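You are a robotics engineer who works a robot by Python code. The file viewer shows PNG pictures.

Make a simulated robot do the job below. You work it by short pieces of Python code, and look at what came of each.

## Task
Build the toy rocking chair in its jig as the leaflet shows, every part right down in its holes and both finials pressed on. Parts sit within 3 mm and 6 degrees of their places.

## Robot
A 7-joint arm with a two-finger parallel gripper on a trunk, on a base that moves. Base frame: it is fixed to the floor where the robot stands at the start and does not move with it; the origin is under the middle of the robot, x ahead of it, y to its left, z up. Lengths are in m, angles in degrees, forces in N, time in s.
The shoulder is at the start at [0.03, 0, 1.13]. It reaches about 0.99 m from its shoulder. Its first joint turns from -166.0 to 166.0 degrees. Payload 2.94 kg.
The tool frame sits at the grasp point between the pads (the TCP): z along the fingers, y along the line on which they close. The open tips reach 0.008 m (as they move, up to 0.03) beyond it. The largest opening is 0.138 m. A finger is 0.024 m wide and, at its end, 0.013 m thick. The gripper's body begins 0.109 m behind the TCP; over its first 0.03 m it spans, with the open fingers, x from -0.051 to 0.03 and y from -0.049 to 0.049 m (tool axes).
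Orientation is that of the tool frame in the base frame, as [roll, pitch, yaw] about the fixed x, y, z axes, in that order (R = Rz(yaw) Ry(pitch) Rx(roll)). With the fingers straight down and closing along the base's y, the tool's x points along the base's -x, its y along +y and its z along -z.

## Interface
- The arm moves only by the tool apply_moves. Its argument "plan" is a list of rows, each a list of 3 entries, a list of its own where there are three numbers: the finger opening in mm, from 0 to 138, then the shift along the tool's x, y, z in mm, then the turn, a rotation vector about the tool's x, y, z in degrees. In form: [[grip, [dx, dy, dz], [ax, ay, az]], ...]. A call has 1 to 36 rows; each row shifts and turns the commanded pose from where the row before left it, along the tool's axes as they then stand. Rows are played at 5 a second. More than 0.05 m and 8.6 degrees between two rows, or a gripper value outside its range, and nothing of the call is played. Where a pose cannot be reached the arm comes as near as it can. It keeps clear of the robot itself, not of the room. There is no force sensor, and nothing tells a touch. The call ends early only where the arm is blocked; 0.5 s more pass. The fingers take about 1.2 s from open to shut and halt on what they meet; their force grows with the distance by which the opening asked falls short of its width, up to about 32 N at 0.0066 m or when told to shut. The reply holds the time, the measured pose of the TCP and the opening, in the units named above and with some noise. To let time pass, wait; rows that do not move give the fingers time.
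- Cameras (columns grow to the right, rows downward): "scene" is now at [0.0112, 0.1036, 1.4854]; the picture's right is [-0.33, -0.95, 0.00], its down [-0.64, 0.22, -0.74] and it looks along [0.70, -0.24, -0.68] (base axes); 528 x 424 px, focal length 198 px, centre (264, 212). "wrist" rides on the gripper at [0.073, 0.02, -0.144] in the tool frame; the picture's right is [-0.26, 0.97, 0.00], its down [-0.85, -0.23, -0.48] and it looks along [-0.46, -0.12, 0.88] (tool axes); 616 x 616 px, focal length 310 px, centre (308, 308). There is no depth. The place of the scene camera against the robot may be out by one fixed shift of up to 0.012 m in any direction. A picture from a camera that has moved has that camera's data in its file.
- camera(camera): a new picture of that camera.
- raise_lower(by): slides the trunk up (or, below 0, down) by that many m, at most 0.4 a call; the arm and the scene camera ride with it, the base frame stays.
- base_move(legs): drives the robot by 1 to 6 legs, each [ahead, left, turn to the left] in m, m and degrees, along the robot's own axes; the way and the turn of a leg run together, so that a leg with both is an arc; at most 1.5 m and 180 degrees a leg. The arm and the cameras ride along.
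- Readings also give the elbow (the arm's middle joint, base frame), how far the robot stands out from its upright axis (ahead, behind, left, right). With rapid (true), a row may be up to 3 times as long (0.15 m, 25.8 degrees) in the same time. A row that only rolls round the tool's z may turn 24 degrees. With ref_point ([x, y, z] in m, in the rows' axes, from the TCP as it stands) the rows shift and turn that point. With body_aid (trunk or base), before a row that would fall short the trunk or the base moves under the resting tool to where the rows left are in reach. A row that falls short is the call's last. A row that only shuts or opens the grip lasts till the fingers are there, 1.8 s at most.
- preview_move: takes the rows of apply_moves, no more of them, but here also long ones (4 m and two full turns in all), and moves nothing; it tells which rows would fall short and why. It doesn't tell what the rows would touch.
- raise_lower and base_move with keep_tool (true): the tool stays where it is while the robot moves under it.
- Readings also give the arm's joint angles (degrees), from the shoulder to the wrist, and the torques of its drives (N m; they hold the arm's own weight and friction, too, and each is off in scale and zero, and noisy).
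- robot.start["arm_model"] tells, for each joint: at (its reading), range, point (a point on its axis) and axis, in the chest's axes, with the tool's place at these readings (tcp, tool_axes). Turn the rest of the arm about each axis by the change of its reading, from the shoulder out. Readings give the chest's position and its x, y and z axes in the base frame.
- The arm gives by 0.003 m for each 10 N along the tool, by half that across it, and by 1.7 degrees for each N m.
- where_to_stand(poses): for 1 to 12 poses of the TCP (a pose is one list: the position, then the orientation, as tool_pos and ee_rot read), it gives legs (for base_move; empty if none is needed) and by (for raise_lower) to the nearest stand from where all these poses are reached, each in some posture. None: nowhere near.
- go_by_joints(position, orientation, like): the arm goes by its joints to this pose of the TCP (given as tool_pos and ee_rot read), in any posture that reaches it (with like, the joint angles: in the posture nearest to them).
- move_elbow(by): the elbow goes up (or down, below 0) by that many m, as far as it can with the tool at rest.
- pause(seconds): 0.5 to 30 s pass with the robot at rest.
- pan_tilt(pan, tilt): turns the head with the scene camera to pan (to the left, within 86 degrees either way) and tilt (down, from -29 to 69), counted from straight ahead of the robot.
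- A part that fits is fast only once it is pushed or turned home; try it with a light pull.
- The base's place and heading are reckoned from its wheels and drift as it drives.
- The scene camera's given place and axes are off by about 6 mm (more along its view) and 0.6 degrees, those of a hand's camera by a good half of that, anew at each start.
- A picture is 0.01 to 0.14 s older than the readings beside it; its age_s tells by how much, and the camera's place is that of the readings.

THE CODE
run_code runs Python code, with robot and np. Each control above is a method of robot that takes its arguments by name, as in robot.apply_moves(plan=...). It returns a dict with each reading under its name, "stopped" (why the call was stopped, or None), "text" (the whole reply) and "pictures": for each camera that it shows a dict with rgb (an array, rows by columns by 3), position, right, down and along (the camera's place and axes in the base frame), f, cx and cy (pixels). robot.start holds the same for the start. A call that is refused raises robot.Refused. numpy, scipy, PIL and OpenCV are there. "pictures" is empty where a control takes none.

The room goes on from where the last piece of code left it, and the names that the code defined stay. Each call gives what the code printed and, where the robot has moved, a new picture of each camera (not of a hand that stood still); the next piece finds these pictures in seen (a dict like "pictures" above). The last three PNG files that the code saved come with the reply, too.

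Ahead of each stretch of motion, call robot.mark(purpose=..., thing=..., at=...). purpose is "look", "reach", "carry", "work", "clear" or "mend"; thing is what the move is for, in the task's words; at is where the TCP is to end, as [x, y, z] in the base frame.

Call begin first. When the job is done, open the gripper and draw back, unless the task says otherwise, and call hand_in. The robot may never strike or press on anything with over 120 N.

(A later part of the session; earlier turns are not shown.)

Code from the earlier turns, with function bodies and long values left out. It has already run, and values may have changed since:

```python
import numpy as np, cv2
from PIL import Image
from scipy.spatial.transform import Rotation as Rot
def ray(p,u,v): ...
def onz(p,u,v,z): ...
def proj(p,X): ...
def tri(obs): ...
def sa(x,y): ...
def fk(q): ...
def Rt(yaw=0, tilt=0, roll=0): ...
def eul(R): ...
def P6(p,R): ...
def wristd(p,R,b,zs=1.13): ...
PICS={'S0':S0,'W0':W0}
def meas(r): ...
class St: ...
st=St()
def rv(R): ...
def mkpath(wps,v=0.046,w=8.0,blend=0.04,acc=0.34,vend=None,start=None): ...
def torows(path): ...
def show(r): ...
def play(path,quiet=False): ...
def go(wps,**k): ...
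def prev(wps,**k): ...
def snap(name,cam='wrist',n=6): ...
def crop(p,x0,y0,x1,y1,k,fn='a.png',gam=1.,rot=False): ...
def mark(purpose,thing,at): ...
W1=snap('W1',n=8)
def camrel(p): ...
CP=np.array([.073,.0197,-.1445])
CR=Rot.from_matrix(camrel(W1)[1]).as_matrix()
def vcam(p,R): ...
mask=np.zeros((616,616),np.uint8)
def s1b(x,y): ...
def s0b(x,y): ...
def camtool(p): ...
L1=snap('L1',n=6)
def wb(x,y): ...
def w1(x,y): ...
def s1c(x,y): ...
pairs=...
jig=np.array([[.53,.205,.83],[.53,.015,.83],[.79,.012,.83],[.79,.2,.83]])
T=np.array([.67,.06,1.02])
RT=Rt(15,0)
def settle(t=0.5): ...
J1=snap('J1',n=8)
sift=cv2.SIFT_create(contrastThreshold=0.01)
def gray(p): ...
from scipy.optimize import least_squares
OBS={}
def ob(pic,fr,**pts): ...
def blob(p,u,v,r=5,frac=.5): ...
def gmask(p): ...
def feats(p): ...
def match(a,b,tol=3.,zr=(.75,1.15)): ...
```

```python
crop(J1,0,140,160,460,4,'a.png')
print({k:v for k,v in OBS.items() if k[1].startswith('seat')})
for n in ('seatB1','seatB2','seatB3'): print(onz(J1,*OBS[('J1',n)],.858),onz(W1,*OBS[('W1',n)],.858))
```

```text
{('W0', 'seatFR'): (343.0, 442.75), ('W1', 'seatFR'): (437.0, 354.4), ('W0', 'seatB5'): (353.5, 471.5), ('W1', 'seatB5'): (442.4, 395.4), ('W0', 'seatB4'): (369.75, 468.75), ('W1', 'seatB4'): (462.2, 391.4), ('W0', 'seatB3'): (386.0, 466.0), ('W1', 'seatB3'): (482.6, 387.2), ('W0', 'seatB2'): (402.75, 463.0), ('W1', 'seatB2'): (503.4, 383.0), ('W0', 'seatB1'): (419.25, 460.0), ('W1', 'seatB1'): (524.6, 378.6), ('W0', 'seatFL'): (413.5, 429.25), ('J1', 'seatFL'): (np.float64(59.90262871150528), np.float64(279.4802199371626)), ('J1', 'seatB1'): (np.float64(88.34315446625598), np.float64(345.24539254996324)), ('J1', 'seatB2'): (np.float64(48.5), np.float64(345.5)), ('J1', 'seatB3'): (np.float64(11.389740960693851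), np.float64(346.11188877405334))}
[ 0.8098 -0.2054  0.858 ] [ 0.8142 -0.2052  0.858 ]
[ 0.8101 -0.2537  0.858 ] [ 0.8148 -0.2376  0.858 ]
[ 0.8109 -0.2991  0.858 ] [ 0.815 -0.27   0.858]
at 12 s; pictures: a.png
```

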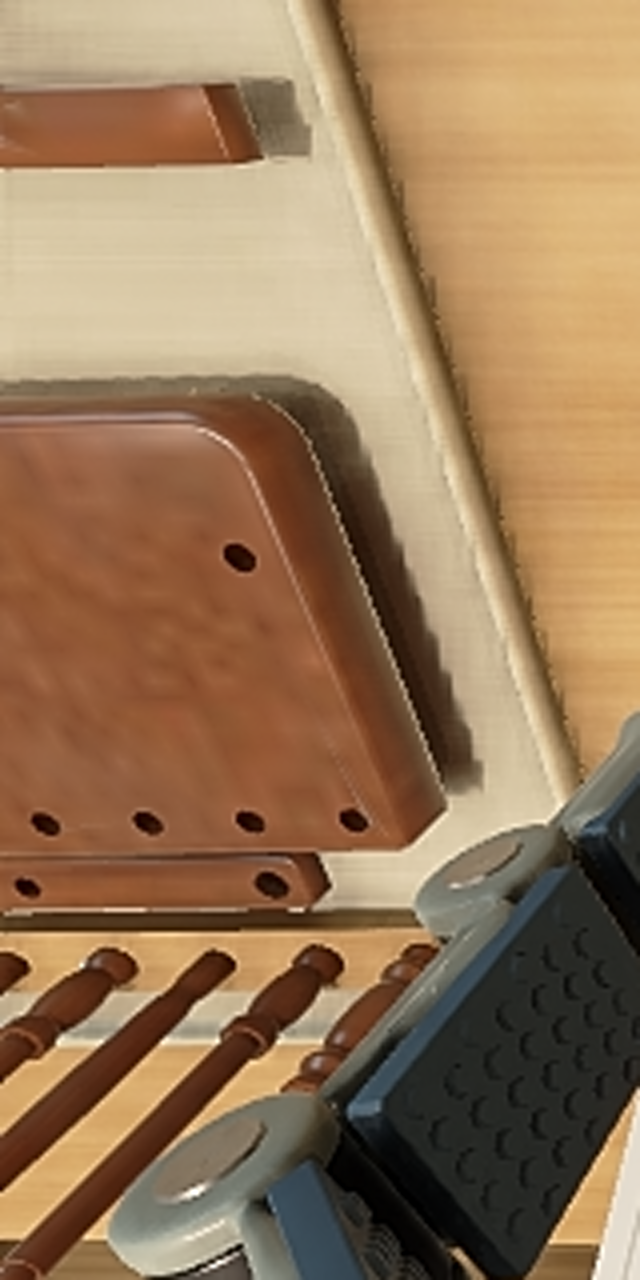

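```python
for n,q in dict(seatB2=(62.5,345.5),seatB3=(37,345.7),seatB4=(11,346),arm2sm=(6.7,361.7),arm2big=(68,361.3)).items(): OBS[('J1',n)]=blob(J1,*q,r=6)
for k in list(OBS):
    if k[0] in('W0','W1') and k[1] not in ('arm1big','r2h2'):
        q=blob(PICS[k[0]],*OBS[k],r=4)
        if np.hypot(*(np.array(q)-OBS[k]))<1: OBS[k]=q
        else: print('keep',k)
MATCH={}
def addm(a,b,n=60,**k):
    m=match(a,b,**k)
    if len(m)>n: m=[m[i] for i in np.random.RandomState(0).choice(len(m),n,replace=False)]
    if m: MATCH[(a,b)]=(np.array([PICS[a]['kp'][x[0]] for x in m]),np.array([PICS[b]['kp'][x[1]] for x in m]))
    return len(m)
addm('L1','J1',100);addm('W0','W1')
def RV(v): return Rot.from_rotvec(v).as_matrix()
HE=np.zeros(6);POSE={};LM={};EXTRA=[]
F=309.7
def camof(tp,tR,he=None):
    he=HE if he is None else he
    C=tR@CR@RV(he[3:]);return dict(position=tp+tR@(CP+he[:3]),right=C[:,0],down=C[:,1],along=C[:,2],f=F,cx=308.,cy=308.)
def prior(p):
    if 'pri' not in p:
        a,A=p['meas'];b,B=camtool(p)
        p['pri']=((a+b)/2,A@RV(Rot.from_matrix(A.T@B).as_rotvec()/2))
    return p['pri']
def C(n): return camof(*POSE.get(n,prior(PICS[n])))
def BA(pics=None,fixHE=False,verbose=True,fixed=()):
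    global HE
    pics=pics or sorted({k[0] for k in OBS}|{x for k in MATCH for x in k})
    allp=list(pics)+list(fixed)
    cnt={}
    for (p,n) in OBS:
        if p in allp: cnt.setdefault(n,[]).append(p)
    lms=[n for n in cnt if len(cnt[n])>=2 and any(p in pics for p in cnt[n])]
    X0=np.array([tri([(C(p),*OBS[(p,n)]) for p in cnt[n]])[0] for n in lms]).reshape(-1,3)
    li={n:i for i,n in enumerate(lms)}
    per={p:[n for n in lms if (p,n) in OBS] for p in allp}
    idx={p:[li[n] for n in per[p]] for p in allp};uv={p:np.array([OBS[(p,n)] for n in per[p]]) for p in allp}
    np_=len(pics)
    def unpack(x):
        he=HE if fixHE else x[:6]*1e-3
        ps={p:POSE[p] for p in fixed}
        for i,p in enumerate(pics):
            d=x[6+6*i:12+6*i]*1e-3;a,A=prior(PICS[p]);ps[p]=(a+d[:3],RV(d[3:])@A)
        return he,ps,X0+x[6+6*np_:].reshape(-1,3)*1e-3
    def res(x,parts=False):
        he,ps,X=unpack(x);cams={p:camof(*ps[p],he) for p in allp}
        r=[x[:3]/2.5,x[3:6]/5.];d={}
        for i,p in enumerate(pics):
            sg=np.array([8,8,1,2,2,10.]) if p=='W0' else np.array([.6,.6,.6,2,2,2.])
            r.append(x[6+6*i:12+6*i]/sg)
        npri=sum(len(a) for a in r)
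        for p in allp:
            if per[p]:
                e=proj(cams[p],X[idx[p]])-uv[p];d[p]=e;r.append(rob(e.ravel()/.25))
        for (a,b),(ua,ub) in MATCH.items():
            if a in cams and b in cams and (a in pics or b in pics):
                A,B=cams[a],cams[b];RA=np.c_[A['right'],A['down'],A['along']];RB=np.c_[B['right'],B['down'],B['along']]
                da=np.c_[(ua-308)/F,np.ones(len(ua))]@RA.T;db=np.c_[(ub-308)/F,np.ones(len(ub))]@RB.T;t=B['position']-A['position']
                na=np.cross(db,t);nb=np.cross(t,da);e=F*(da*na).sum(1)/np.sqrt(((na@RA)[:,:2]**2).sum(1)+((nb@RB)[:,:2]**2).sum(1))
                d[(a,b)]=e;r.append(rob(e/.35))
        L={n:X[i] for n,i in li.items()}
        for f in EXTRA:
            try: r.append(np.atleast_1d(f(L,he,ps)))
            except KeyError: pass
        return d if parts else np.concatenate(r)
    def rob(z): return np.sign(z)*np.sqrt(4*np.log1p(z*z/4))
    x=np.zeros(6+6*np_+3*len(lms));x[:6]=HE*1e3
    for i,p in enumerate(pics):
        if p in POSE:
            a,A=prior(PICS[p]);x[6+6*i:12+6*i]=np.r_[POSE[p][0]-a,Rot.from_matrix(POSE[p][1]@A.T).as_rotvec()]*1e3
    so=least_squares(res,x,method='lm',diff_step=None,max_nfev=40*len(x),xtol=1e-5,ftol=1e-6)
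    he,ps,X=unpack(so.x);HE=he.copy();POSE.update(ps);LM.update({n:X[i] for n,i in li.items()})
    if verbose:
        try: sd=np.sqrt(np.diag(np.linalg.inv(so.jac.T@so.jac)))
        except Exception: sd=np.zeros(len(x))
        print('HE mm',np.round(HE[:3]*1e3,2),'deg',np.round(np.degrees(HE[3:]),2),'sd',np.round(sd[:6],1))
        d=res(so.x,True)
        for i,p in enumerate(pics):
            if verbose is True or p in verbose:
                bad=[(n,np.round(e,1).tolist()) for n,e in zip(per[p],d.get(p,[])) if np.abs(e).max()>.8]
                print(p,np.round(so.x[6+6*i:12+6*i],1),'n',len(per[p]),'rms',np.round(np.sqrt((d[p]**2).mean()),2) if p in d else None,bad)
        if verbose is True: print({k:(len(v),round(float(np.median(np.abs(v))),2)) for k,v in d.items() if isinstance(k,tuple)})
BA()
for n in LM: print(n,LM[n])
```

```text
HE mm [ 0.23 -0.07 -0.25] deg [ 0.05 -0.5   0.  ] sd [1.5 2.4 2.  3.7 3.  2. ]
J1 [ 0.  -0.   0.1 -1.7 -0.8  0.4] n 11 rms 0.04 []
L1 [-0.   0.1 -0.   0.9  0.3 -0.3] n 5 rms 0.03 []
W0 [ 1.8 -8.4  0.2 -0.4  0.4 -2.6] n 15 rms 0.13 []
W1 [-0.   0.  -0.2  0.5  0.2 -0.3] n 14 rms 0.09 []
{('L1', 'J1'): (100, 0.11), ('W0', 'W1'): (40, 0.12)}
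r1h2 [ 0.6189 -0.3407  0.8413]
seatFR [ 0.7247 -0.3411  0.8579]
seatB5 [ 0.8128 -0.3392  0.8573]
seatB4 [ 0.8131 -0.3074  0.8565]
seatB3 [ 0.8122 -0.2753  0.8567]
seatB2 [ 0.8117 -0.2432  0.8569]
seatB1 [ 0.8116 -0.2117  0.8564]
crestA [ 0.5935 -0.4528  0.842 ]
crestB [ 0.7203 -0.4438  0.8428]
arm1big [ 0.8082 -0.4253  0.8234]
arm1sm [ 0.7781 -0.507   0.8253]
arm2sm [ 0.8634 -0.3655  0.8238]
r2h1 [ 0.7242 -0.5749  0.8436]
r2h2 [ 0.8148 -0.5701  0.8429]
seatFL [ 0.7248 -0.213   0.8561]
jBR [0.7764 0.0144 0.8465]
bBR0 [0.7642 0.0437 0.8694]
bBR1 [0.7642 0.0611 0.8695]
bBR2 [0.7708 0.061  0.8706]
bBR3 [0.7705 0.0436 0.8711]
at 12 s; pictures: none, as the robot has not moved
```

```python
T=np.array([.619,-.296,.93]);RT=Rt(90,0)
wp=[((.62,-.27,.99),Rt(82,0),55),(T,RT,44)]
prev(wp)
mark('reach','rocker',(.619,-.296,.852))
r=go(wp);show(settle())
R1=snap('R1')
```

```text
12 rows
every row is in reach
t 14.9 pos [ 0.6196 -0.2967  0.9304] err mm [ 0.6 -0.7  0.4] rot err [-0.   0.1  0.2] gap 0.044 stop None q [44.2, 29.8, 36.8, 113.4, -24.9, 44.9, -83.7] tq [-0.33, -13.42, 2.81, -4.78, -0.08, -0.11, 0.1]
t 15.4 pos [ 0.6195 -0.2966  0.9304] err mm [ 0.5 -0.6  0.4] rot err [-0.   0.1  0.2] gap 0.0445 stop None q [44.2, 29.7, 36.8, 113.4, -24.9, 44.9, -83.7] tq [-0.02, -13.17, 2.89, -5.08, 0.0, -0.03, 0.07]
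at 15 s; pictures: scene, wrist
```

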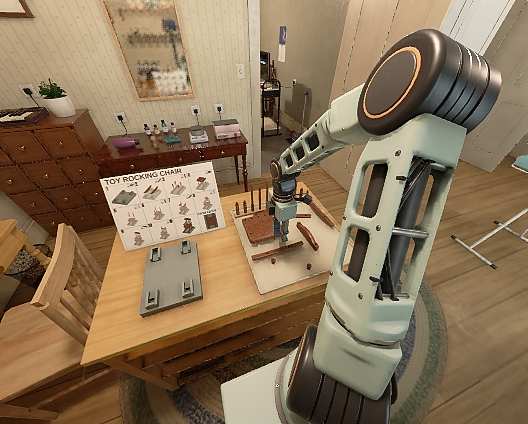

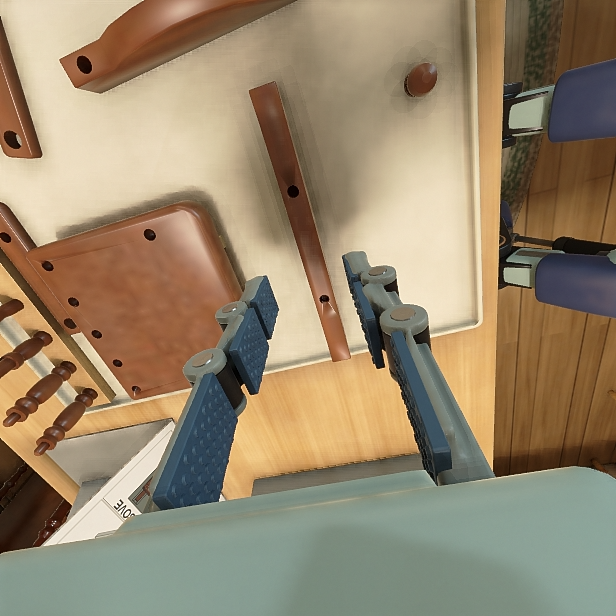

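```python
def auto(pic,d,r=8):
    for n,q in d.items():
        a=blob(PICS[pic],*q,r=r);a=blob(PICS[pic],*a,r=r);OBS[(pic,n)]=a
        if np.hypot(a[0]-q[0],a[1]-q[1])>2: print('moved',n,q,a)
auto('R1',dict(r1h2=(293,191),r1h1=(324,299),seatFR=(150,235),seatB5=(48,266),seatB4=(73,302),seatB3=(97,334),seatB2=(118,363),seatB1=(136,389),arm2sm=(6,237)),r=6)
auto('R1',dict(crestB=(84,65)),r=11)
BA()
for n in LM: print(n,LM[n])
crop(R1,230,70,330,210,7,'a.png');crop(R1,230,235,420,385,7,'b.png')
```

```text
Traceback (most recent call last):
  File "code20", line 6, in <module>
    auto('R1',dict(r1h2=(293,191),r1h1=(324,299),seatFR=(150,235),seatB5=(48,266),seatB4=(73,302),seatB3=(97,334),seatB2=(118,363),seatB1=(136,389),arm2sm=(6,237)),r=6)
    ~~~~^^^^^^^^^^^^^^^^^^^^^^^^^^^^^^^^^^^^^^^^^^^^^^^^^^^^^^^^^^^^^^^^^^^^^^^^^^^^^^^^^^^^^^^^^^^^^^^^^^^^^^^^^^^^^^^^^^^^^^^^^^^^^^^^^^^^^^^^^^^^^^^^^^^^^^^^^^^^^^^^
  File "code20", line 4, in auto
    a=blob(PICS[pic],*q,r=r);a=blob(PICS[pic],*a,r=r);OBS[(pic,n)]=a
                               ~~~~^^^^^^^^^^^^^^^^^^
  File "code16", line 10, in blob
    bg=np.median(np.r_[a[0],a[-1],a[:,0],a[:,-1]]);lo=a.min()
                                  ~^^^^^
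IndexError: index 0 is out of bounds for axis 1 with size 0
at 15 s; pictures: none, as the robot has not moved
```

```python
def blob(p,u,v,r=5):
    g=np.pad(p['rgb'][...,0],30,mode='edge');x0,y0=int(u)-r,int(v)-r
    a=g[y0+30:y0+2*r+31,x0+30:x0+2*r+31]
    bg=np.median(np.r_[a[0],a[-1],a[:,0],a[:,-1]])
    yy,xx=np.mgrid[:a.shape[0],:a.shape[1]]
    k=np.argmin(a+(np.hypot(xx-r,yy-r)>r*.6)*999);lo=a.flat[k]
    w=np.clip((bg*.75-a)/(bg*.75-max(lo,bg*.35)),0,1)
    n,lab=cv2.connectedComponents((w>0).astype(np.uint8));w=w*(lab==lab.flat[k])
    return x0+.5+(w*xx).sum()/w.sum(),y0+.5+(w*yy).sum()/w.sum()
auto('R1',dict(r1h2=(293,191),r1h1=(324,299),seatFR=(150,235),seatB5=(48,266),seatB4=(73,302),seatB3=(97,334),seatB2=(118,363),seatB1=(136,389),arm2sm=(6,237)),r=7)
auto('R1',dict(crestB=(84,65)),r=12)
BA()
for n in LM: print(n,LM[n])
crop(R1,230,70,330,210,7,'a.png');crop(R1,230,235,420,385,7,'b.png')
```

```text
HE mm [-0.61  0.67  0.42] deg [ 0.15 -0.57  0.05] sd [0.8 0.9 1.9 1.9 2.1 1.7]
J1 [-0.   0.   0.2 -0.8 -0.9  0.5] n 11 rms 0.04 []
L1 [ 0.1  0.1 -0.2  1.2  0.1 -0.2] n 5 rms 0.03 []
R1 [-0.1  0.1  0.3 -0.1 -0.6  0.6] n 10 rms 0.05 []
W0 [ 2.2 -7.3 -0.2 -0.5  0.4 -5. ] n 16 rms 0.15 []
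W1 [ 0.  -0.1 -0.2 -0.   1.1 -0.9] n 14 rms 0.11 []
{('L1', 'J1'): (100, 0.11), ('W0', 'W1'): (40, 0.12)}
r1h2 [ 0.6196 -0.3405  0.8388]
seatFR [ 0.7262 -0.341   0.855 ]
seatB5 [ 0.8127 -0.3395  0.8553]
seatB4 [ 0.8131 -0.3077  0.8546]
seatB3 [ 0.8124 -0.2756  0.8548]
seatB2 [ 0.8119 -0.2435  0.8549]
seatB1 [ 0.8121 -0.2121  0.8543]
crestA [ 0.5942 -0.4528  0.8393]
crestB [ 0.7223 -0.444   0.8389]
arm1big [ 0.8088 -0.4257  0.8207]
arm1sm [ 0.7788 -0.5076  0.8225]
arm2sm [ 0.8637 -0.3664  0.8216]
r2h1 [ 0.7251 -0.5757  0.8405]
r2h2 [ 0.8164 -0.5711  0.8394]
seatFL [ 0.7248 -0.2129  0.8545]
jBR [0.7771 0.0148 0.8442]
bBR0 [0.765  0.0442 0.8672]
bBR1 [0.765  0.0617 0.8672]
bBR2 [0.7716 0.0617 0.8683]
bBR3 [0.7713 0.0442 0.8688]
r1h1 [ 0.6183 -0.2506  0.8386]
at 15 s; pictures: a.png, b.png
```

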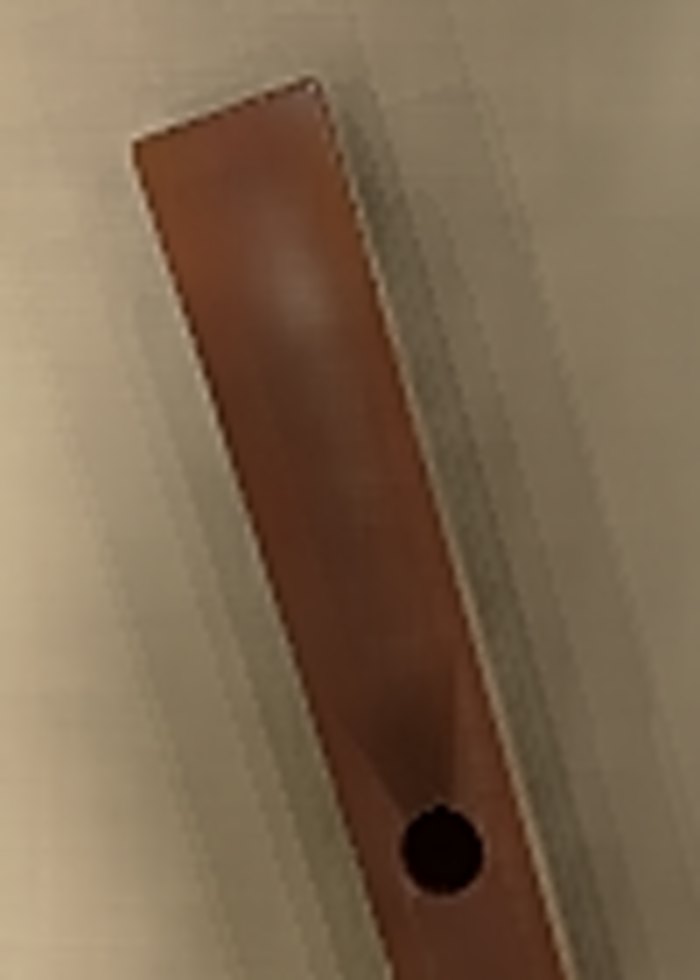

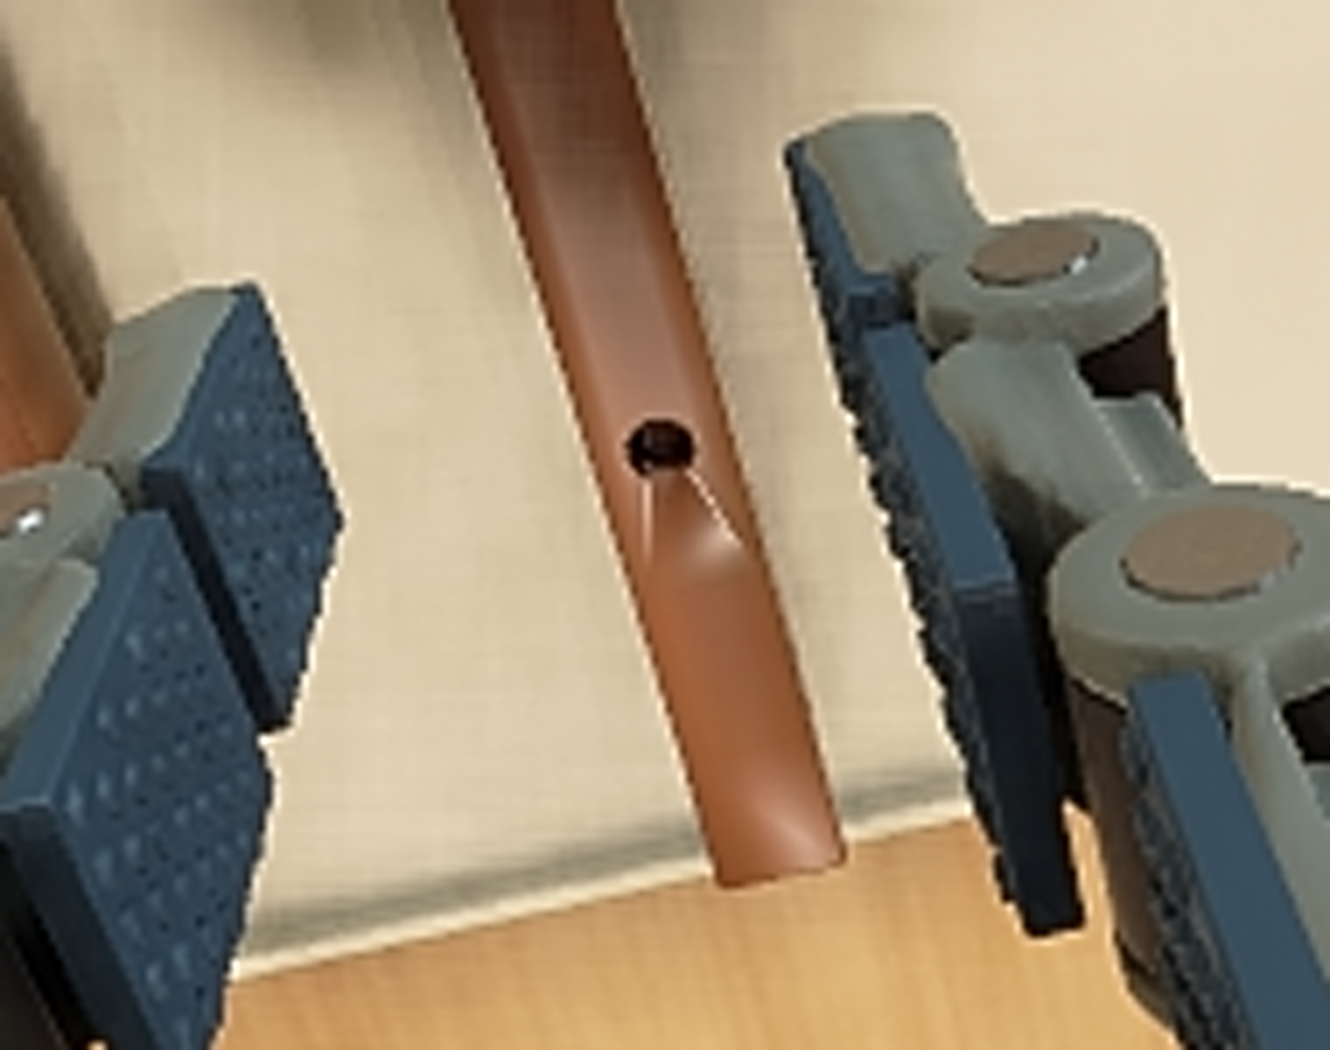

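```python
c=C('R1')
def px(fr,x,y): return fr[0]+x/fr[2],fr[1]+y/fr[2]
for z in (.839,.843):
  print([onz(c,*px((230,70,7),*q),z) for q in ((131,145),(320,75))],[onz(c,*px((230,235,7),*q),z) for q in ((720,890),(847,862))])
print('hole dia',np.linalg.norm(onz(c,*px((230,70,7),401,850),.839)-onz(c,*px((230,70,7),484,850),.839)))
print('mid width',onz(c,*px((230,235,7),447,0),.839),onz(c,*px((230,235,7),615,0),.839))
# ends from W0/W1
print(tri([(c,*px((230,70,7),320,75)),(C('W0'),*px((160,270,4),528,515)),(C('W1'),560-905/5,500-1015/5)]))
print(tri([(c,*px((230,70,7),131,145)),(C('W0'),*px((160,270,4),538,547)),(C('W1'),560-888/5,500-968/5)]))
print(tri([(c,*px((230,235,7),720,890)),(C('J1'),*px((0,140,4),231,163))]),tri([(c,*px((230,235,7),847,862)),(C('J1'),*px((0,140,4),204,85))]))
cj=C('J1')
for n in ('bFR','bFL','bBR','bBL'): print(n,np.array([onz(cj,*OBS[('J1',n+str(i))],.8675)[:2] for i in range(4)]).ravel())
for n in ('jFR','jFL','jBR','jBL'): print(n,onz(cj,*OBS[('J1',n)],.843))
tc=camof(np.zeros(3),np.eye(3))
def ony(c,u,v,y):
    o,d=ray(c,u,v);return o+d*(y-o[1])/d[1]
def onx(c,u,v,x):
    o,d=ray(c,u,v);return o+d*(x-o[0])/d[0]
for q in ((252,285),(343,520),(160,472),(285,727),(168,515),(275,775),(50,810)): print(ony(tc,*px((230,235,7),*q),-.02225))
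for q in ((785,150),(848,297)): print(onx(tc,*px((230,235,7),*q),.011))
```

```text
[array([ 0.6297, -0.4054,  0.839 ]), array([ 0.6117, -0.4058,  0.839 ])] [array([ 0.6265, -0.183 ,  0.839 ]), array([ 0.6088, -0.1832,  0.839 ])]
[array([ 0.6292, -0.4048,  0.843 ]), array([ 0.6115, -0.4052,  0.843 ])] [array([ 0.626 , -0.1861,  0.843 ]), array([ 0.6086, -0.1864,  0.843 ])]
hole dia 0.008547668226476556
mid width [ 0.628  -0.3102  0.839 ] [ 0.6102 -0.3054  0.839 ]
(array([ 0.6129, -0.4061,  0.8391]), [array([-2.,  0.]), array([-0.5,  0.4]), array([ 0.7, -1.3])])
(array([ 0.6295, -0.4053,  0.8414]), [array([-0.4, -0.5]), array([0.1, 0. ]), array([ 0.1, -0.2])])
(array([ 0.6262, -0.1854,  0.8421]), [array([-0.,  0.]), array([-0., -0.])]) (array([ 0.6089, -0.1854,  0.8417]), [array([-0.2,  0. ]), array([-0.1, -0.2])])
bFR [0.5428 0.0452 0.543  0.0635 0.5497 0.0635 0.5496 0.0453]
bFL [0.5433 0.152  0.5435 0.1693 0.5504 0.1695 0.5502 0.1521]
bBR [0.7648 0.0442 0.7648 0.0617 0.7721 0.0617 0.7721 0.0441]
bBL [0.7659 0.1507 0.7659 0.1684 0.7725 0.1687 0.7725 0.151 ]
jFR [0.5359 0.0161 0.843 ]
jFL [0.5378 0.1993 0.843 ]
jBR [0.7779 0.0145 0.843 ]
jBL [0.7788 0.1985 0.843 ]
[ 0.0135 -0.0223  0.0209]
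[-0.0102 -0.0223  0.0228]
[ 0.0166 -0.0223 -0.0182]
[-0.0074 -0.0223 -0.0136]
[ 0.0143 -0.0223 -0.02  ]
[-0.0073 -0.0223 -0.0196]
[ 0.0157 -0.0223 -0.0541]
[0.011  0.0224 0.0277]
[ 0.011   0.024  -0.0046]
at 15 s; pictures: none, as the robot has not moved
```

```python
def tocmd(pic,p,R):
    cp,cR=PICS[pic]['cmd'];ep,eR=POSE.get(pic,prior(PICS[pic]))
    return np.array(p)+(cp-ep),(cR@eR.T)@R
for n in ('L1','J1','R1'): print(n,(POSE[n][0]-PICS[n]['cmd'][0])*1e3,rv(POSE[n][1]@PICS[n]['cmd'][1].T))
def grip(g,extra=1):
    return [(st.p.copy(),st.R.copy(),g)]*(1+extra)
T,RT=tocmd('R1',(.619,-.2955,.850),Rt(90.76,0))
path=mkpath([(T,RT,34)],v=.03);path+=[(T,RT,8)]*2
r=play(path)
G1=snap('G1')
```

```text
L1 [-1.3092 -1.2441 -0.6312] [ 0.1895  0.2366 -0.0458]
J1 [-0.8595  0.3312 -0.5999] [-0.0967 -0.0221 -0.0896]
R1 [0.208  0.3034 1.1181] [-0.0178  0.1087  0.2123]
t 17.7 pos [ 0.6194 -0.2974  0.8491] err mm [ 0.6 -1.6  0.2] rot err [-0.02  0.01  0.15] gap 0.0179 stop None q [38.4, 38.7, 29.5, 114.8, -32.7, 34.7, -78.0] tq [-0.1, -14.31, 2.84, -4.18, -0.12, 0.02, 0.08]
at 18 s; pictures: scene, wrist
```

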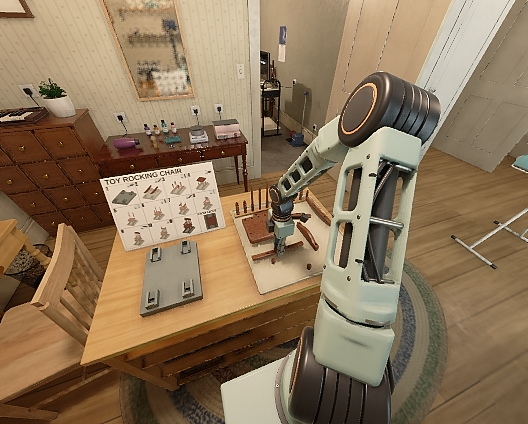

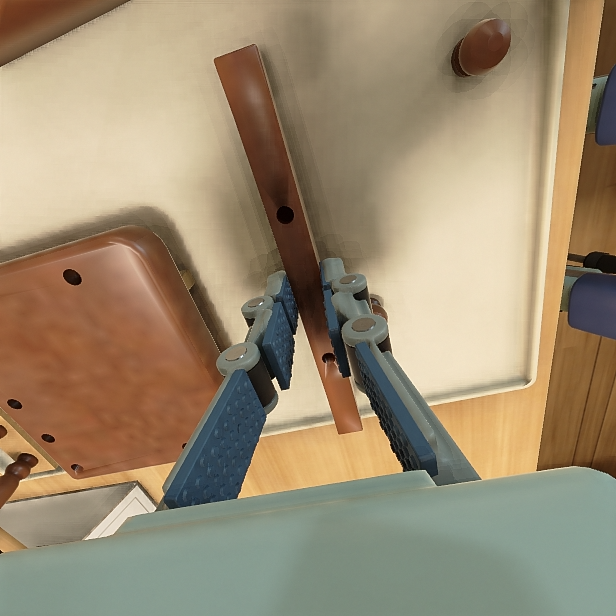

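```python
T=np.array([.658,.160,.915]);RT=Rt(-.3,0)
wp=[((.619,-.2955,.95),Rt(88,0),None),((.656,.14,.96),Rt(3,0),None),(T,RT,None)]
prev(wp)
mark('carry','rocker',(.658,.16,.872))
r=go(wp,blend=.05);show(settle())
J2=snap('J2')
```

```text
16 rows
every row is in reach
t 21.4 pos [0.6578 0.1583 0.9143] err mm [-0.2 -1.7 -0.7] rot err [-0.  -0.1 -0. ] gap 0.0179 stop None q [-25.6, 45.3, 17.9, 82.2, -15.6, 54.9, 47.2] tq [0.34, -19.29, 2.24, -6.2, 0.05, -0.12, 0.03]
t 21.9 pos [0.6577 0.1581 0.9142] err mm [-0.3 -1.9 -0.8] rot err [-0.  -0.1  0.1] gap 0.0179 stop None q [-25.5, 45.3, 17.9, 82.3, -15.6, 54.8, 47.2] tq [-0.08, -19.04, 2.4, -6.2, -0.03, -0.06, 0.02]
at 22 s; pictures: scene, wrist
```

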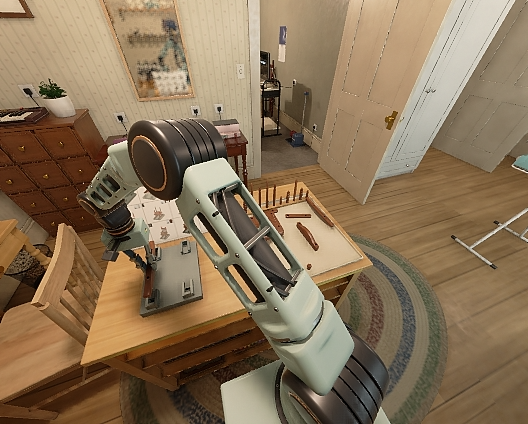

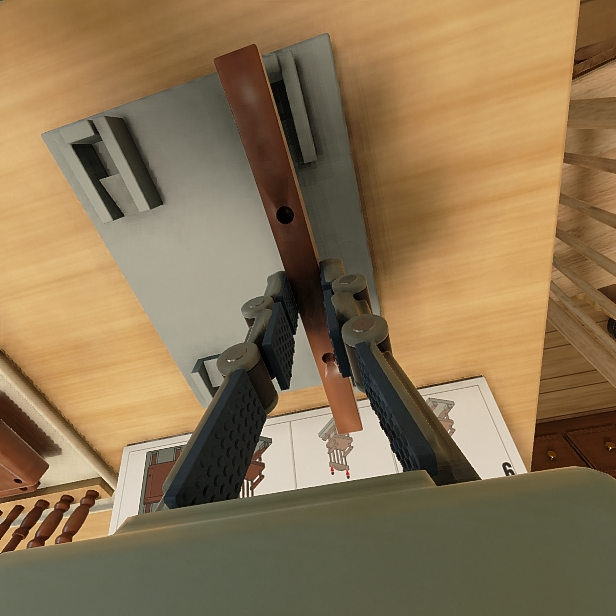

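```python
crop(J2,30,100,180,235,8,'a.png',gam=.7);crop(J2,200,20,350,175,8,'b.png',gam=.7)
crop(G1,200,20,350,175,6,'c.png',gam=.8)
```

```text
at 22 s; pictures: a.png, b.png, c.png
```

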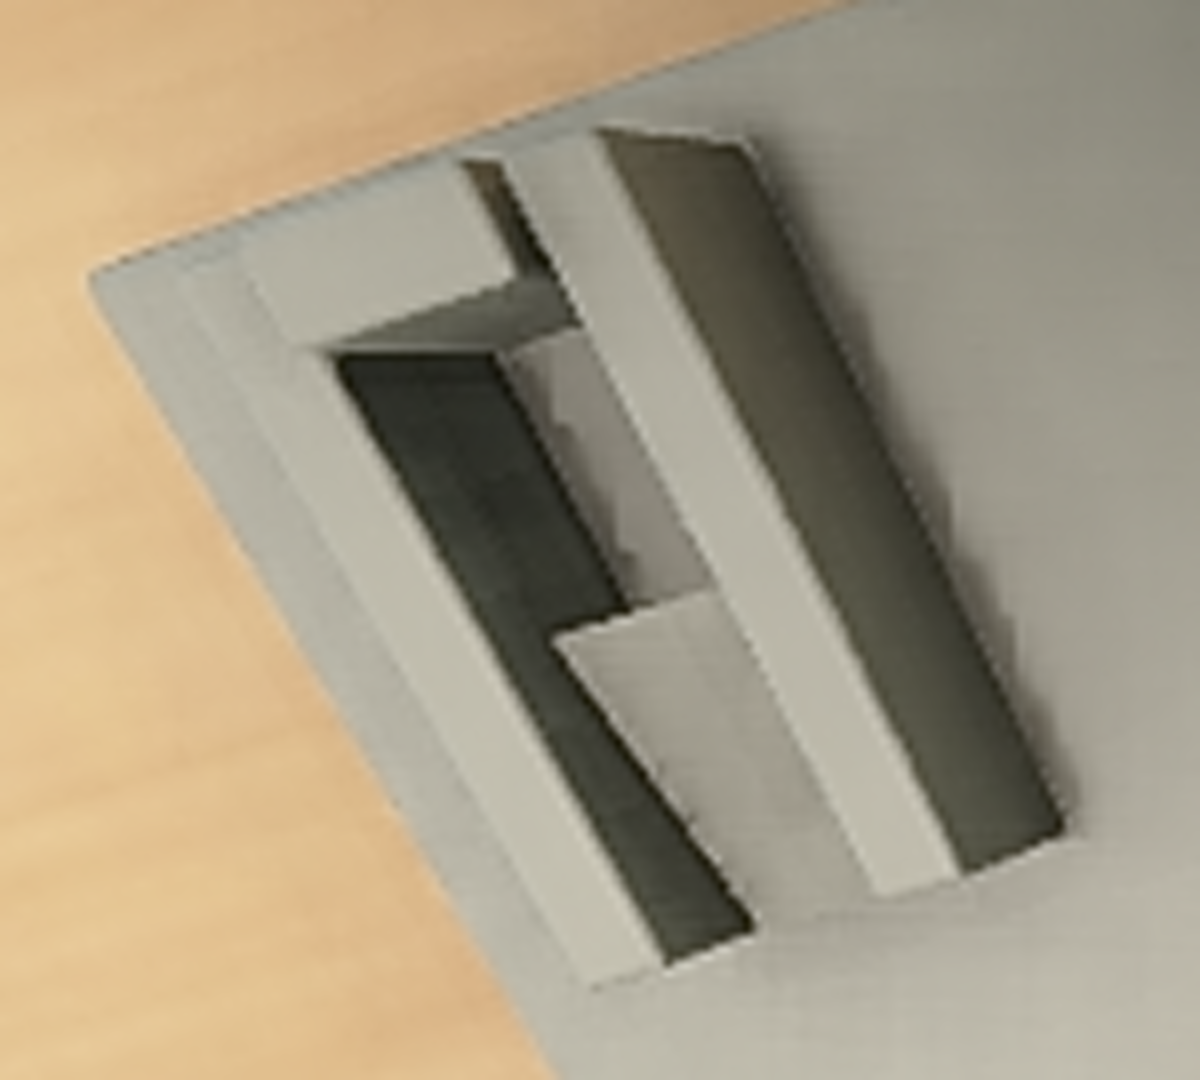

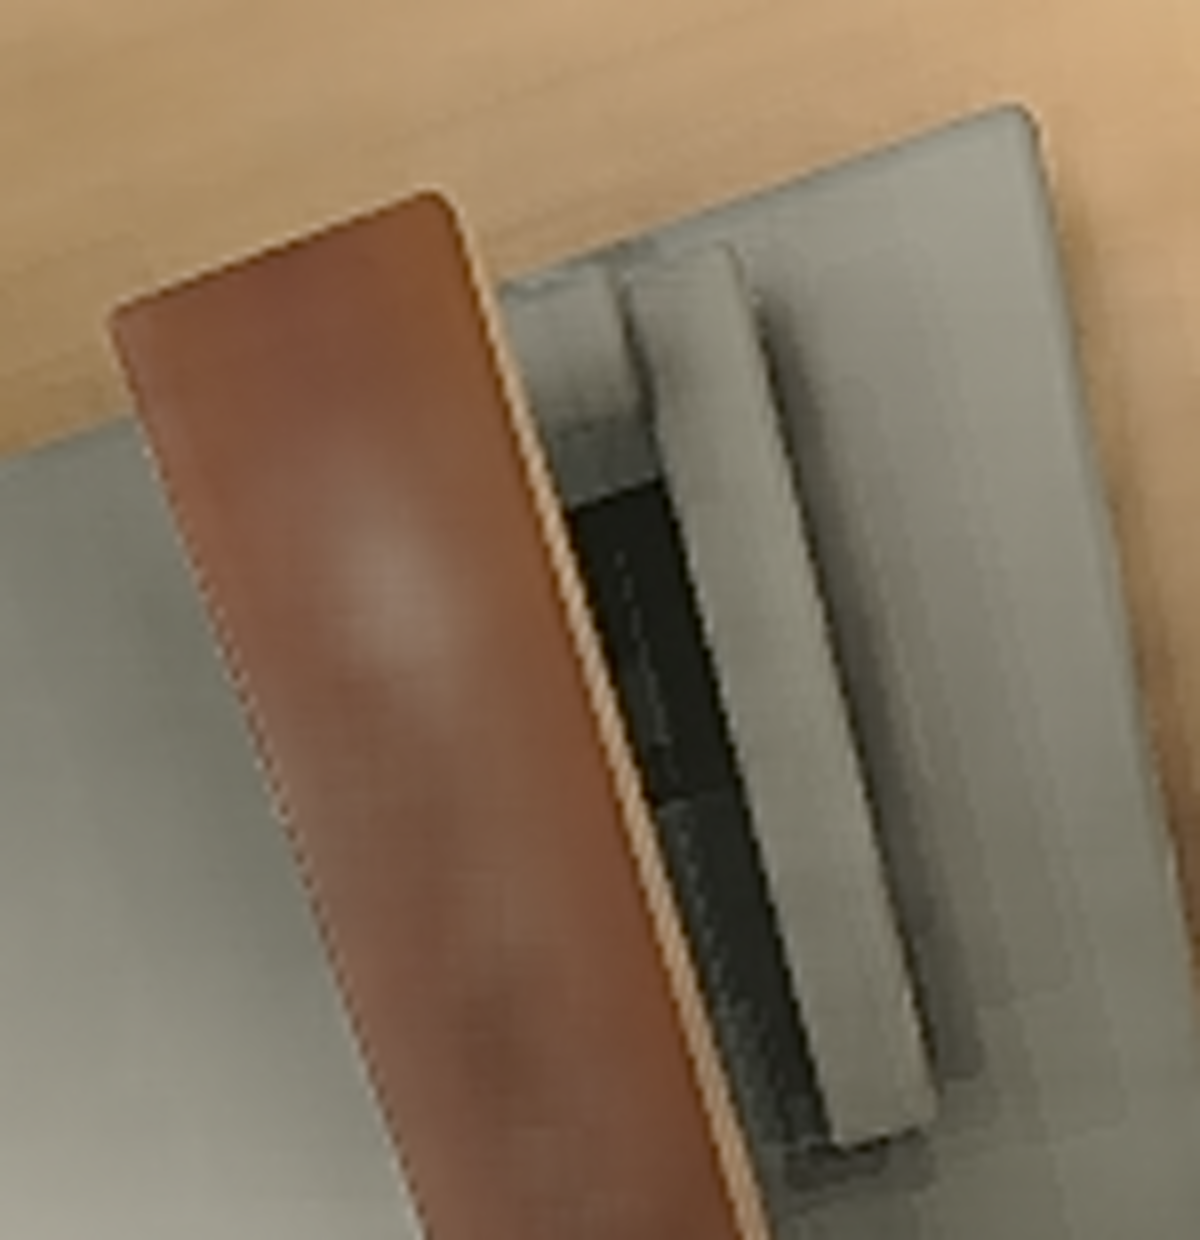

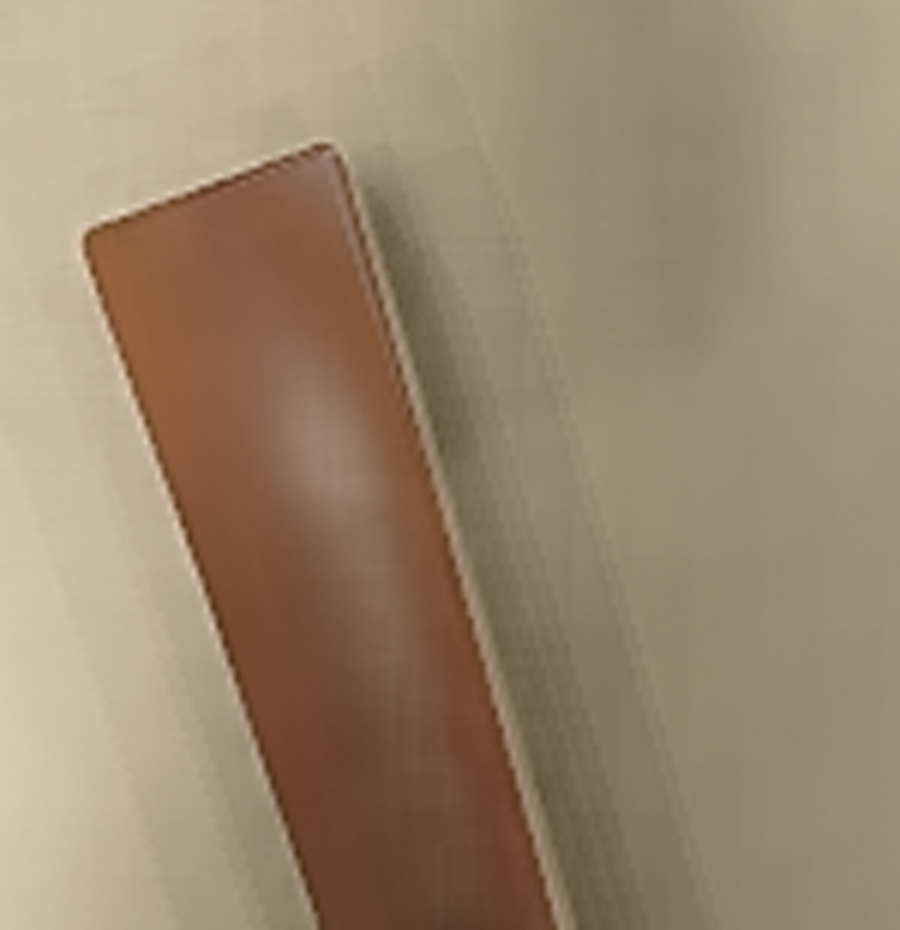

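```python
ob('J2',(30,100,8),jFR=(87,273),bFR1=(457,158),bFR2=(516,275),bFR3=(305,349),wFR0=(594,990),wFR1=(665,968),wFR2=(880,900),wFR3=(962,876),wFR3f=(594,129))
ob('J2',(200,20,8),jFL=(1029,98),wFL2=(838,1148),wFL3=(938,1120),wFL3f=(733,243))
ob('J1',(245,50,6),wFR0=(227,545),wFR1=(281,545),wFR2=(413,545),wFR3=(468,545),wFL0=(985,545),wFL1=(1033,545),wFL2=(1170,545),wFL3=(1220,545),wFL3f=(1300,93),wFR3f=(470,95))
def corner(pic,n,u,v,w=3):
    g=gray(PICS[pic]);q=cv2.cornerSubPix(g,np.float32([[[u-.5,v-.5]]]),(w,w),(-1,-1),(3,40,.01))[0,0]+.5
    OBS[(pic,n)]=(float(q[0]),float(q[1]));return q
print(corner('J2','lfL',484,375),corner('J1','lfL',482,342),corner('L1','lfL',398.5,43),corner('J2','lfR',125,445),corner('L1','lfR',33,92))
auto('G1',dict(seatFR=(72,277),seatB4=(14,404),seatB3=(48,438)),r=11)
auto('G1',dict(h_a=(285,215)),r=12);auto('J2',dict(h_b=(285,215)),r=12);print(OBS[('G1','h_a')],OBS[('J2','h_b')])
OBS[('G1','r1h2')]=OBS[('G1','h_a')]
BA()
for n in LM:
    if n[0] in 'jbwl' or n.startswith('r1'): print(n,LM[n])
```

```text
[483.2907 376.2745] [481.9821 342.7662] [398.8634  42.7697] [126.5492 446.1051] [32.0324 93.0018]
(np.float64(284.88885357643255), np.float64(214.24204425580015)) (np.float64(285.12769999704153), np.float64(215.02781884850734))
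HE mm [-0.97  0.26  1.97] deg [ 0.16 -0.54  0.12] sd [0.6 0.8 1.5 1.7 2.  1.5]
G1 [-0.2  0.4  0.1  0.1  0.1 -1. ] n 4 rms 25.76 [('seatB4', [-38.8, -39.6]), ('seatB3', [-33.0, -33.8])]
J1 [ 0.4 -0.1  0.3 -1.2  0.5  0.8] n 25 rms 0.12 []
J2 [-0.3 -0.3  0.   0.5 -1.3 -0.9] n 15 rms 0.42 [('lfR', [-2.3, -0.0])]
L1 [ 0.2  0.5 -0.2  1.2 -1.2  0.1] n 7 rms 0.06 []
R1 [ 0.  -0.4  0.2 -0.2 -0.7  1.1] n 10 rms 0.05 []
W0 [ 2.1 -7.1 -0.4 -0.5  0.8 -4.5] n 16 rms 0.16 []
W1 [-0.1 -0.1 -0.3 -0.2  1.8 -0.3] n 14 rms 0.11 []
{('L1', 'J1'): (100, 0.11), ('W0', 'W1'): (40, 0.12)}
r1h2 [ 0.62   -0.3406  0.8369]
jBR [0.7806 0.0138 0.8373]
bBR0 [0.7682 0.0437 0.861 ]
bBR1 [0.7682 0.0615 0.8612]
bBR2 [0.7749 0.0614 0.8623]
bBR3 [0.7746 0.0437 0.8628]
r1h1 [ 0.6187 -0.2505  0.8369]
jFR [0.5349 0.0147 0.8322]
jFL [0.5369 0.2026 0.8338]
bFR1 [0.5421 0.0634 0.8591]
bFR2 [0.5493 0.0634 0.8594]
bFR3 [0.5488 0.0447 0.857 ]
wFR0 [0.5944 0.0362 0.8536]
wFR1 [0.5944 0.0442 0.8557]
wFR2 [0.5944 0.0634 0.8551]
wFR3 [0.5944 0.0713 0.8564]
wFR3f [0.542  0.0709 0.8541]
wFL2 [0.5954 0.1724 0.8567]
wFL3 [0.5956 0.18   0.8559]
wFL3f [0.5429 0.1804 0.8538]
lfL [0.8371 0.2924 0.8113]
lfR [ 0.8376 -0.1252  0.8087]
at 22 s; pictures: none, as the robot has not moved
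```

```python
OBS[('G1','seatB2')]=OBS.pop(('G1','seatB3'));OBS[('G1','seatB3')]=OBS.pop(('G1','seatB4'));OBS.pop(('J2','lfR'))
ob('J1',(260,255,8),wBR0=(224,187),wBR1=(279,187),wBR2=(425,188),wBR3=(480,188),wBL0=(1042,191),wBL1=(1091,191),wBL2=(1243,191),wBL3=(1295,191))
def jigpts(m):
    cx,cy,yaw,zp,Lh,Wh,sp,hw,t,zw,zb,a,b,e,bw=m;P={}
    for f,sx in (('F',-1),('B',1)):
        for l,sy in (('R',-1),('L',1)):
            P['j'+f+l]=(sx*Lh,sy*Wh,zp)
            xs=(-b,-b,-a,-a) if f=='F' else (a,a,b,b)
            for i,(x,y) in enumerate(zip(xs,(-bw,bw,bw,-bw))): P['b%s%s%d'%(f,l,i)]=(x,sy*sp+y,zb)
            for i,y in enumerate((-hw-t,-hw,hw,hw+t)): P['w%s%s%d'%(f,l,i)]=(sx*e,sy*sp+y,zw)
            P['w%s%s3f'%(f,l)]=(sx*b,sy*sp+hw+t,zw)
    Rz=RV([0,0,yaw]);return {k:Rz@np.array(v)+[cx,cy,0] for k,v in P.items()}
JM=np.array([.659,.108,0,.833,.125,.094,.054,.0096,.008,.855,.859,.111,.118,.065,.009])
def fitjig(pics):
    global JM
    def res(x):
        P=jigpts(x[:15]);r=[]
        for i,p in enumerate(pics):
            d=x[15+6*i:21+6*i];a,A=POSE.get(p,prior(PICS[p]));c=camof(a+d[:3],RV(d[3:])@A);r+=[d[:3]/.0005,d[3:]/.0015]
            r+=[(proj(c,P[n])-uv)/.3 for (q,n),uv in OBS.items() if q==p and n in P]
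        return np.concatenate(r)
    so=least_squares(res,np.r_[JM,np.zeros(6*len(pics))],loss='soft_l1',x_scale=1e-3);JM=so.x[:15]
    print(dict(zip('cx,cy,yaw,zp,Lh,Wh,sp,hw,t,zw,zb,a,b,e,bw'.split(','),np.round(JM,4).tolist())),'rms',np.sqrt((so.fun**2).mean())*.3)
    for i,p in enumerate(pics):
        d=so.x[15+6*i:21+6*i];a,A=POSE.get(p,prior(PICS[p]));POSE[p]=(a+d[:3],RV(d[3:])@A);print(p,np.round(d*1e3,1))
BA(verbose=['G1','J2']);fitjig(['J1','J2','L1'])
# rocker in hand
def intool(pic,X): a,A=POSE[pic];return (np.array(X)-a)@A
print('holes in tool',intool('G1',LM['r1h2']),intool('G1',LM['r1h1']))
tc=camof(np.zeros(3),np.eye(3))
crop(J2,315,340,375,445,8,'a.png',gam=.7)
for q in ((107,317),(445,183)): print(onz(tc,*px((200,20,8),*q),intool('G1',LM['r1h2'])[2]-.003))
```

```text
HE mm [-0.96  0.31  1.61] deg [ 0.16 -0.55  0.11] sd [0.6 0.8 1.6 1.7 1.8 1.5]
G1 [-0.2  0.3  0.1  0.2  0.2 -0.1] n 4 rms 0.07 []
J2 [-0.3 -0.3 -0.1  0.5 -1.2 -0.7] n 14 rms 0.08 []
{'cx': 0.6592, 'cy': 0.1077, 'yaw': -0.0083, 'zp': 0.8342, 'Lh': 0.1234, 'Wh': 0.0937, 'sp': 0.0544, 'hw': 0.0097, 't': 0.0073, 'zw': 0.8563, 'zb': 0.86, 'a': 0.1098, 'b': 0.1168, 'e': 0.0646, 'bw': 0.009} rms 0.2589708598963922
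J1 [ 0.  -0.1 -0.2 -0.5  2.  -1.6]
J2 [-0.2 -0.2  0.2 -1.2  0.8  0.4]
L1 [ 0.2  0.3  0.   0.6 -0.8  0.4]
holes in tool [ 0.045  -0.0004  0.0119] [-0.0451 -0.0001  0.012 ]
[ 0.1091 -0.0093  0.0089]
[0.1095 0.0083 0.0089]
at 22 s; pictures: a.png
```

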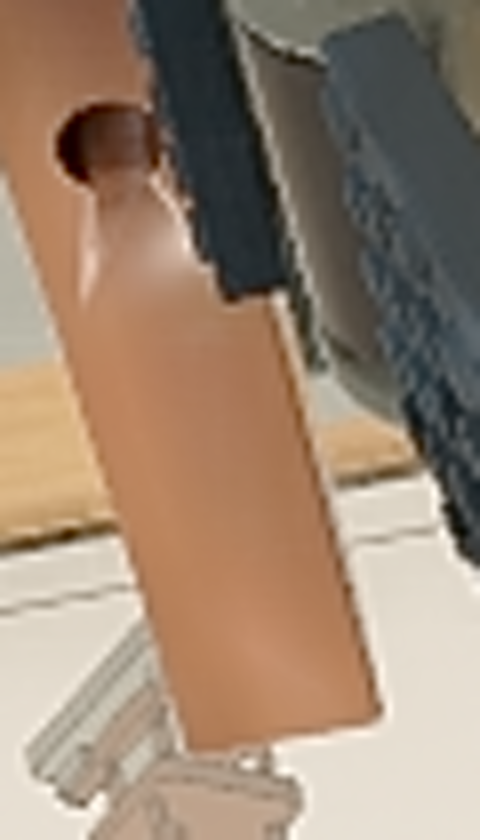

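```python
def jw(x,y,z): return RV([0,0,JM[2]])@np.array([x,y,0])+[JM[0],JM[1],z]
JY=np.degrees(JM[2])
RT0=Rt(JY-.1,0);T0=jw(0,JM[6],.893)-RT0@np.array([0,-.0003,0])
T,RT=tocmd('J2',T0,RT0);print(T0,T-st.p,rv(RT@st.R.T))
r=go([(T,RT,None)],v=.02);show(settle())
J3=snap('J3')
def overlay(pic,pts,box,k,fn='a.png',gam=.7,lines=(),c=None):
    p=PICS[pic];x0,y0,x1,y1=box;crop(p,*box,k,fn,gam);im=np.array(Image.open(fn));c=c or C(pic)
    def f(X): return tuple(int(round(v*16)) for v in (proj(c,X)-[x0,y0])*k-.5)
    for X in pts: cv2.circle(im,f(X),40,(0,255,0),-1,cv2.LINE_AA,4)
    for L in lines:
        for a,b in zip(L[:-1],L[1:]): cv2.line(im,f(a),f(b),(0,255,255),1,cv2.LINE_AA,4)
    Image.fromarray(im).save(fn)
P=jigpts(JM)
overlay('J3',P.values(),(0,90,160,240),7,'a.png');overlay('J3',P.values(),(200,15,350,175),7,'b.png')
```

```text
[0.6597 0.1624 0.893 ] [ 0.003   0.0041 -0.022 ] [ 0.0216  0.1364 -0.2806]
t 22.8 pos [0.6611 0.1665 0.892 ] err mm [ 0.1  2.4 -1. ] rot err [-0.02 -0.34  0.38] gap 0.0179 stop None q [-26.3, 48.0, 17.2, 81.1, -16.1, 53.2, 47.5] tq [0.38, -19.53, 2.56, -6.15, 0.02, -0.1, 0.03]
t 23.3 pos [0.6609 0.1665 0.8922] err mm [-0.1  2.4 -0.8] rot err [-0.02 -0.34  0.38] gap 0.0179 stop None q [-26.2, 47.9, 17.3, 81.1, -16.0, 53.2, 47.5] tq [-0.32, -19.32, 2.21, -6.09, 0.04, 0.0, 0.05]
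at 23 s; pictures: scene, wrist, a.png, b.png
```

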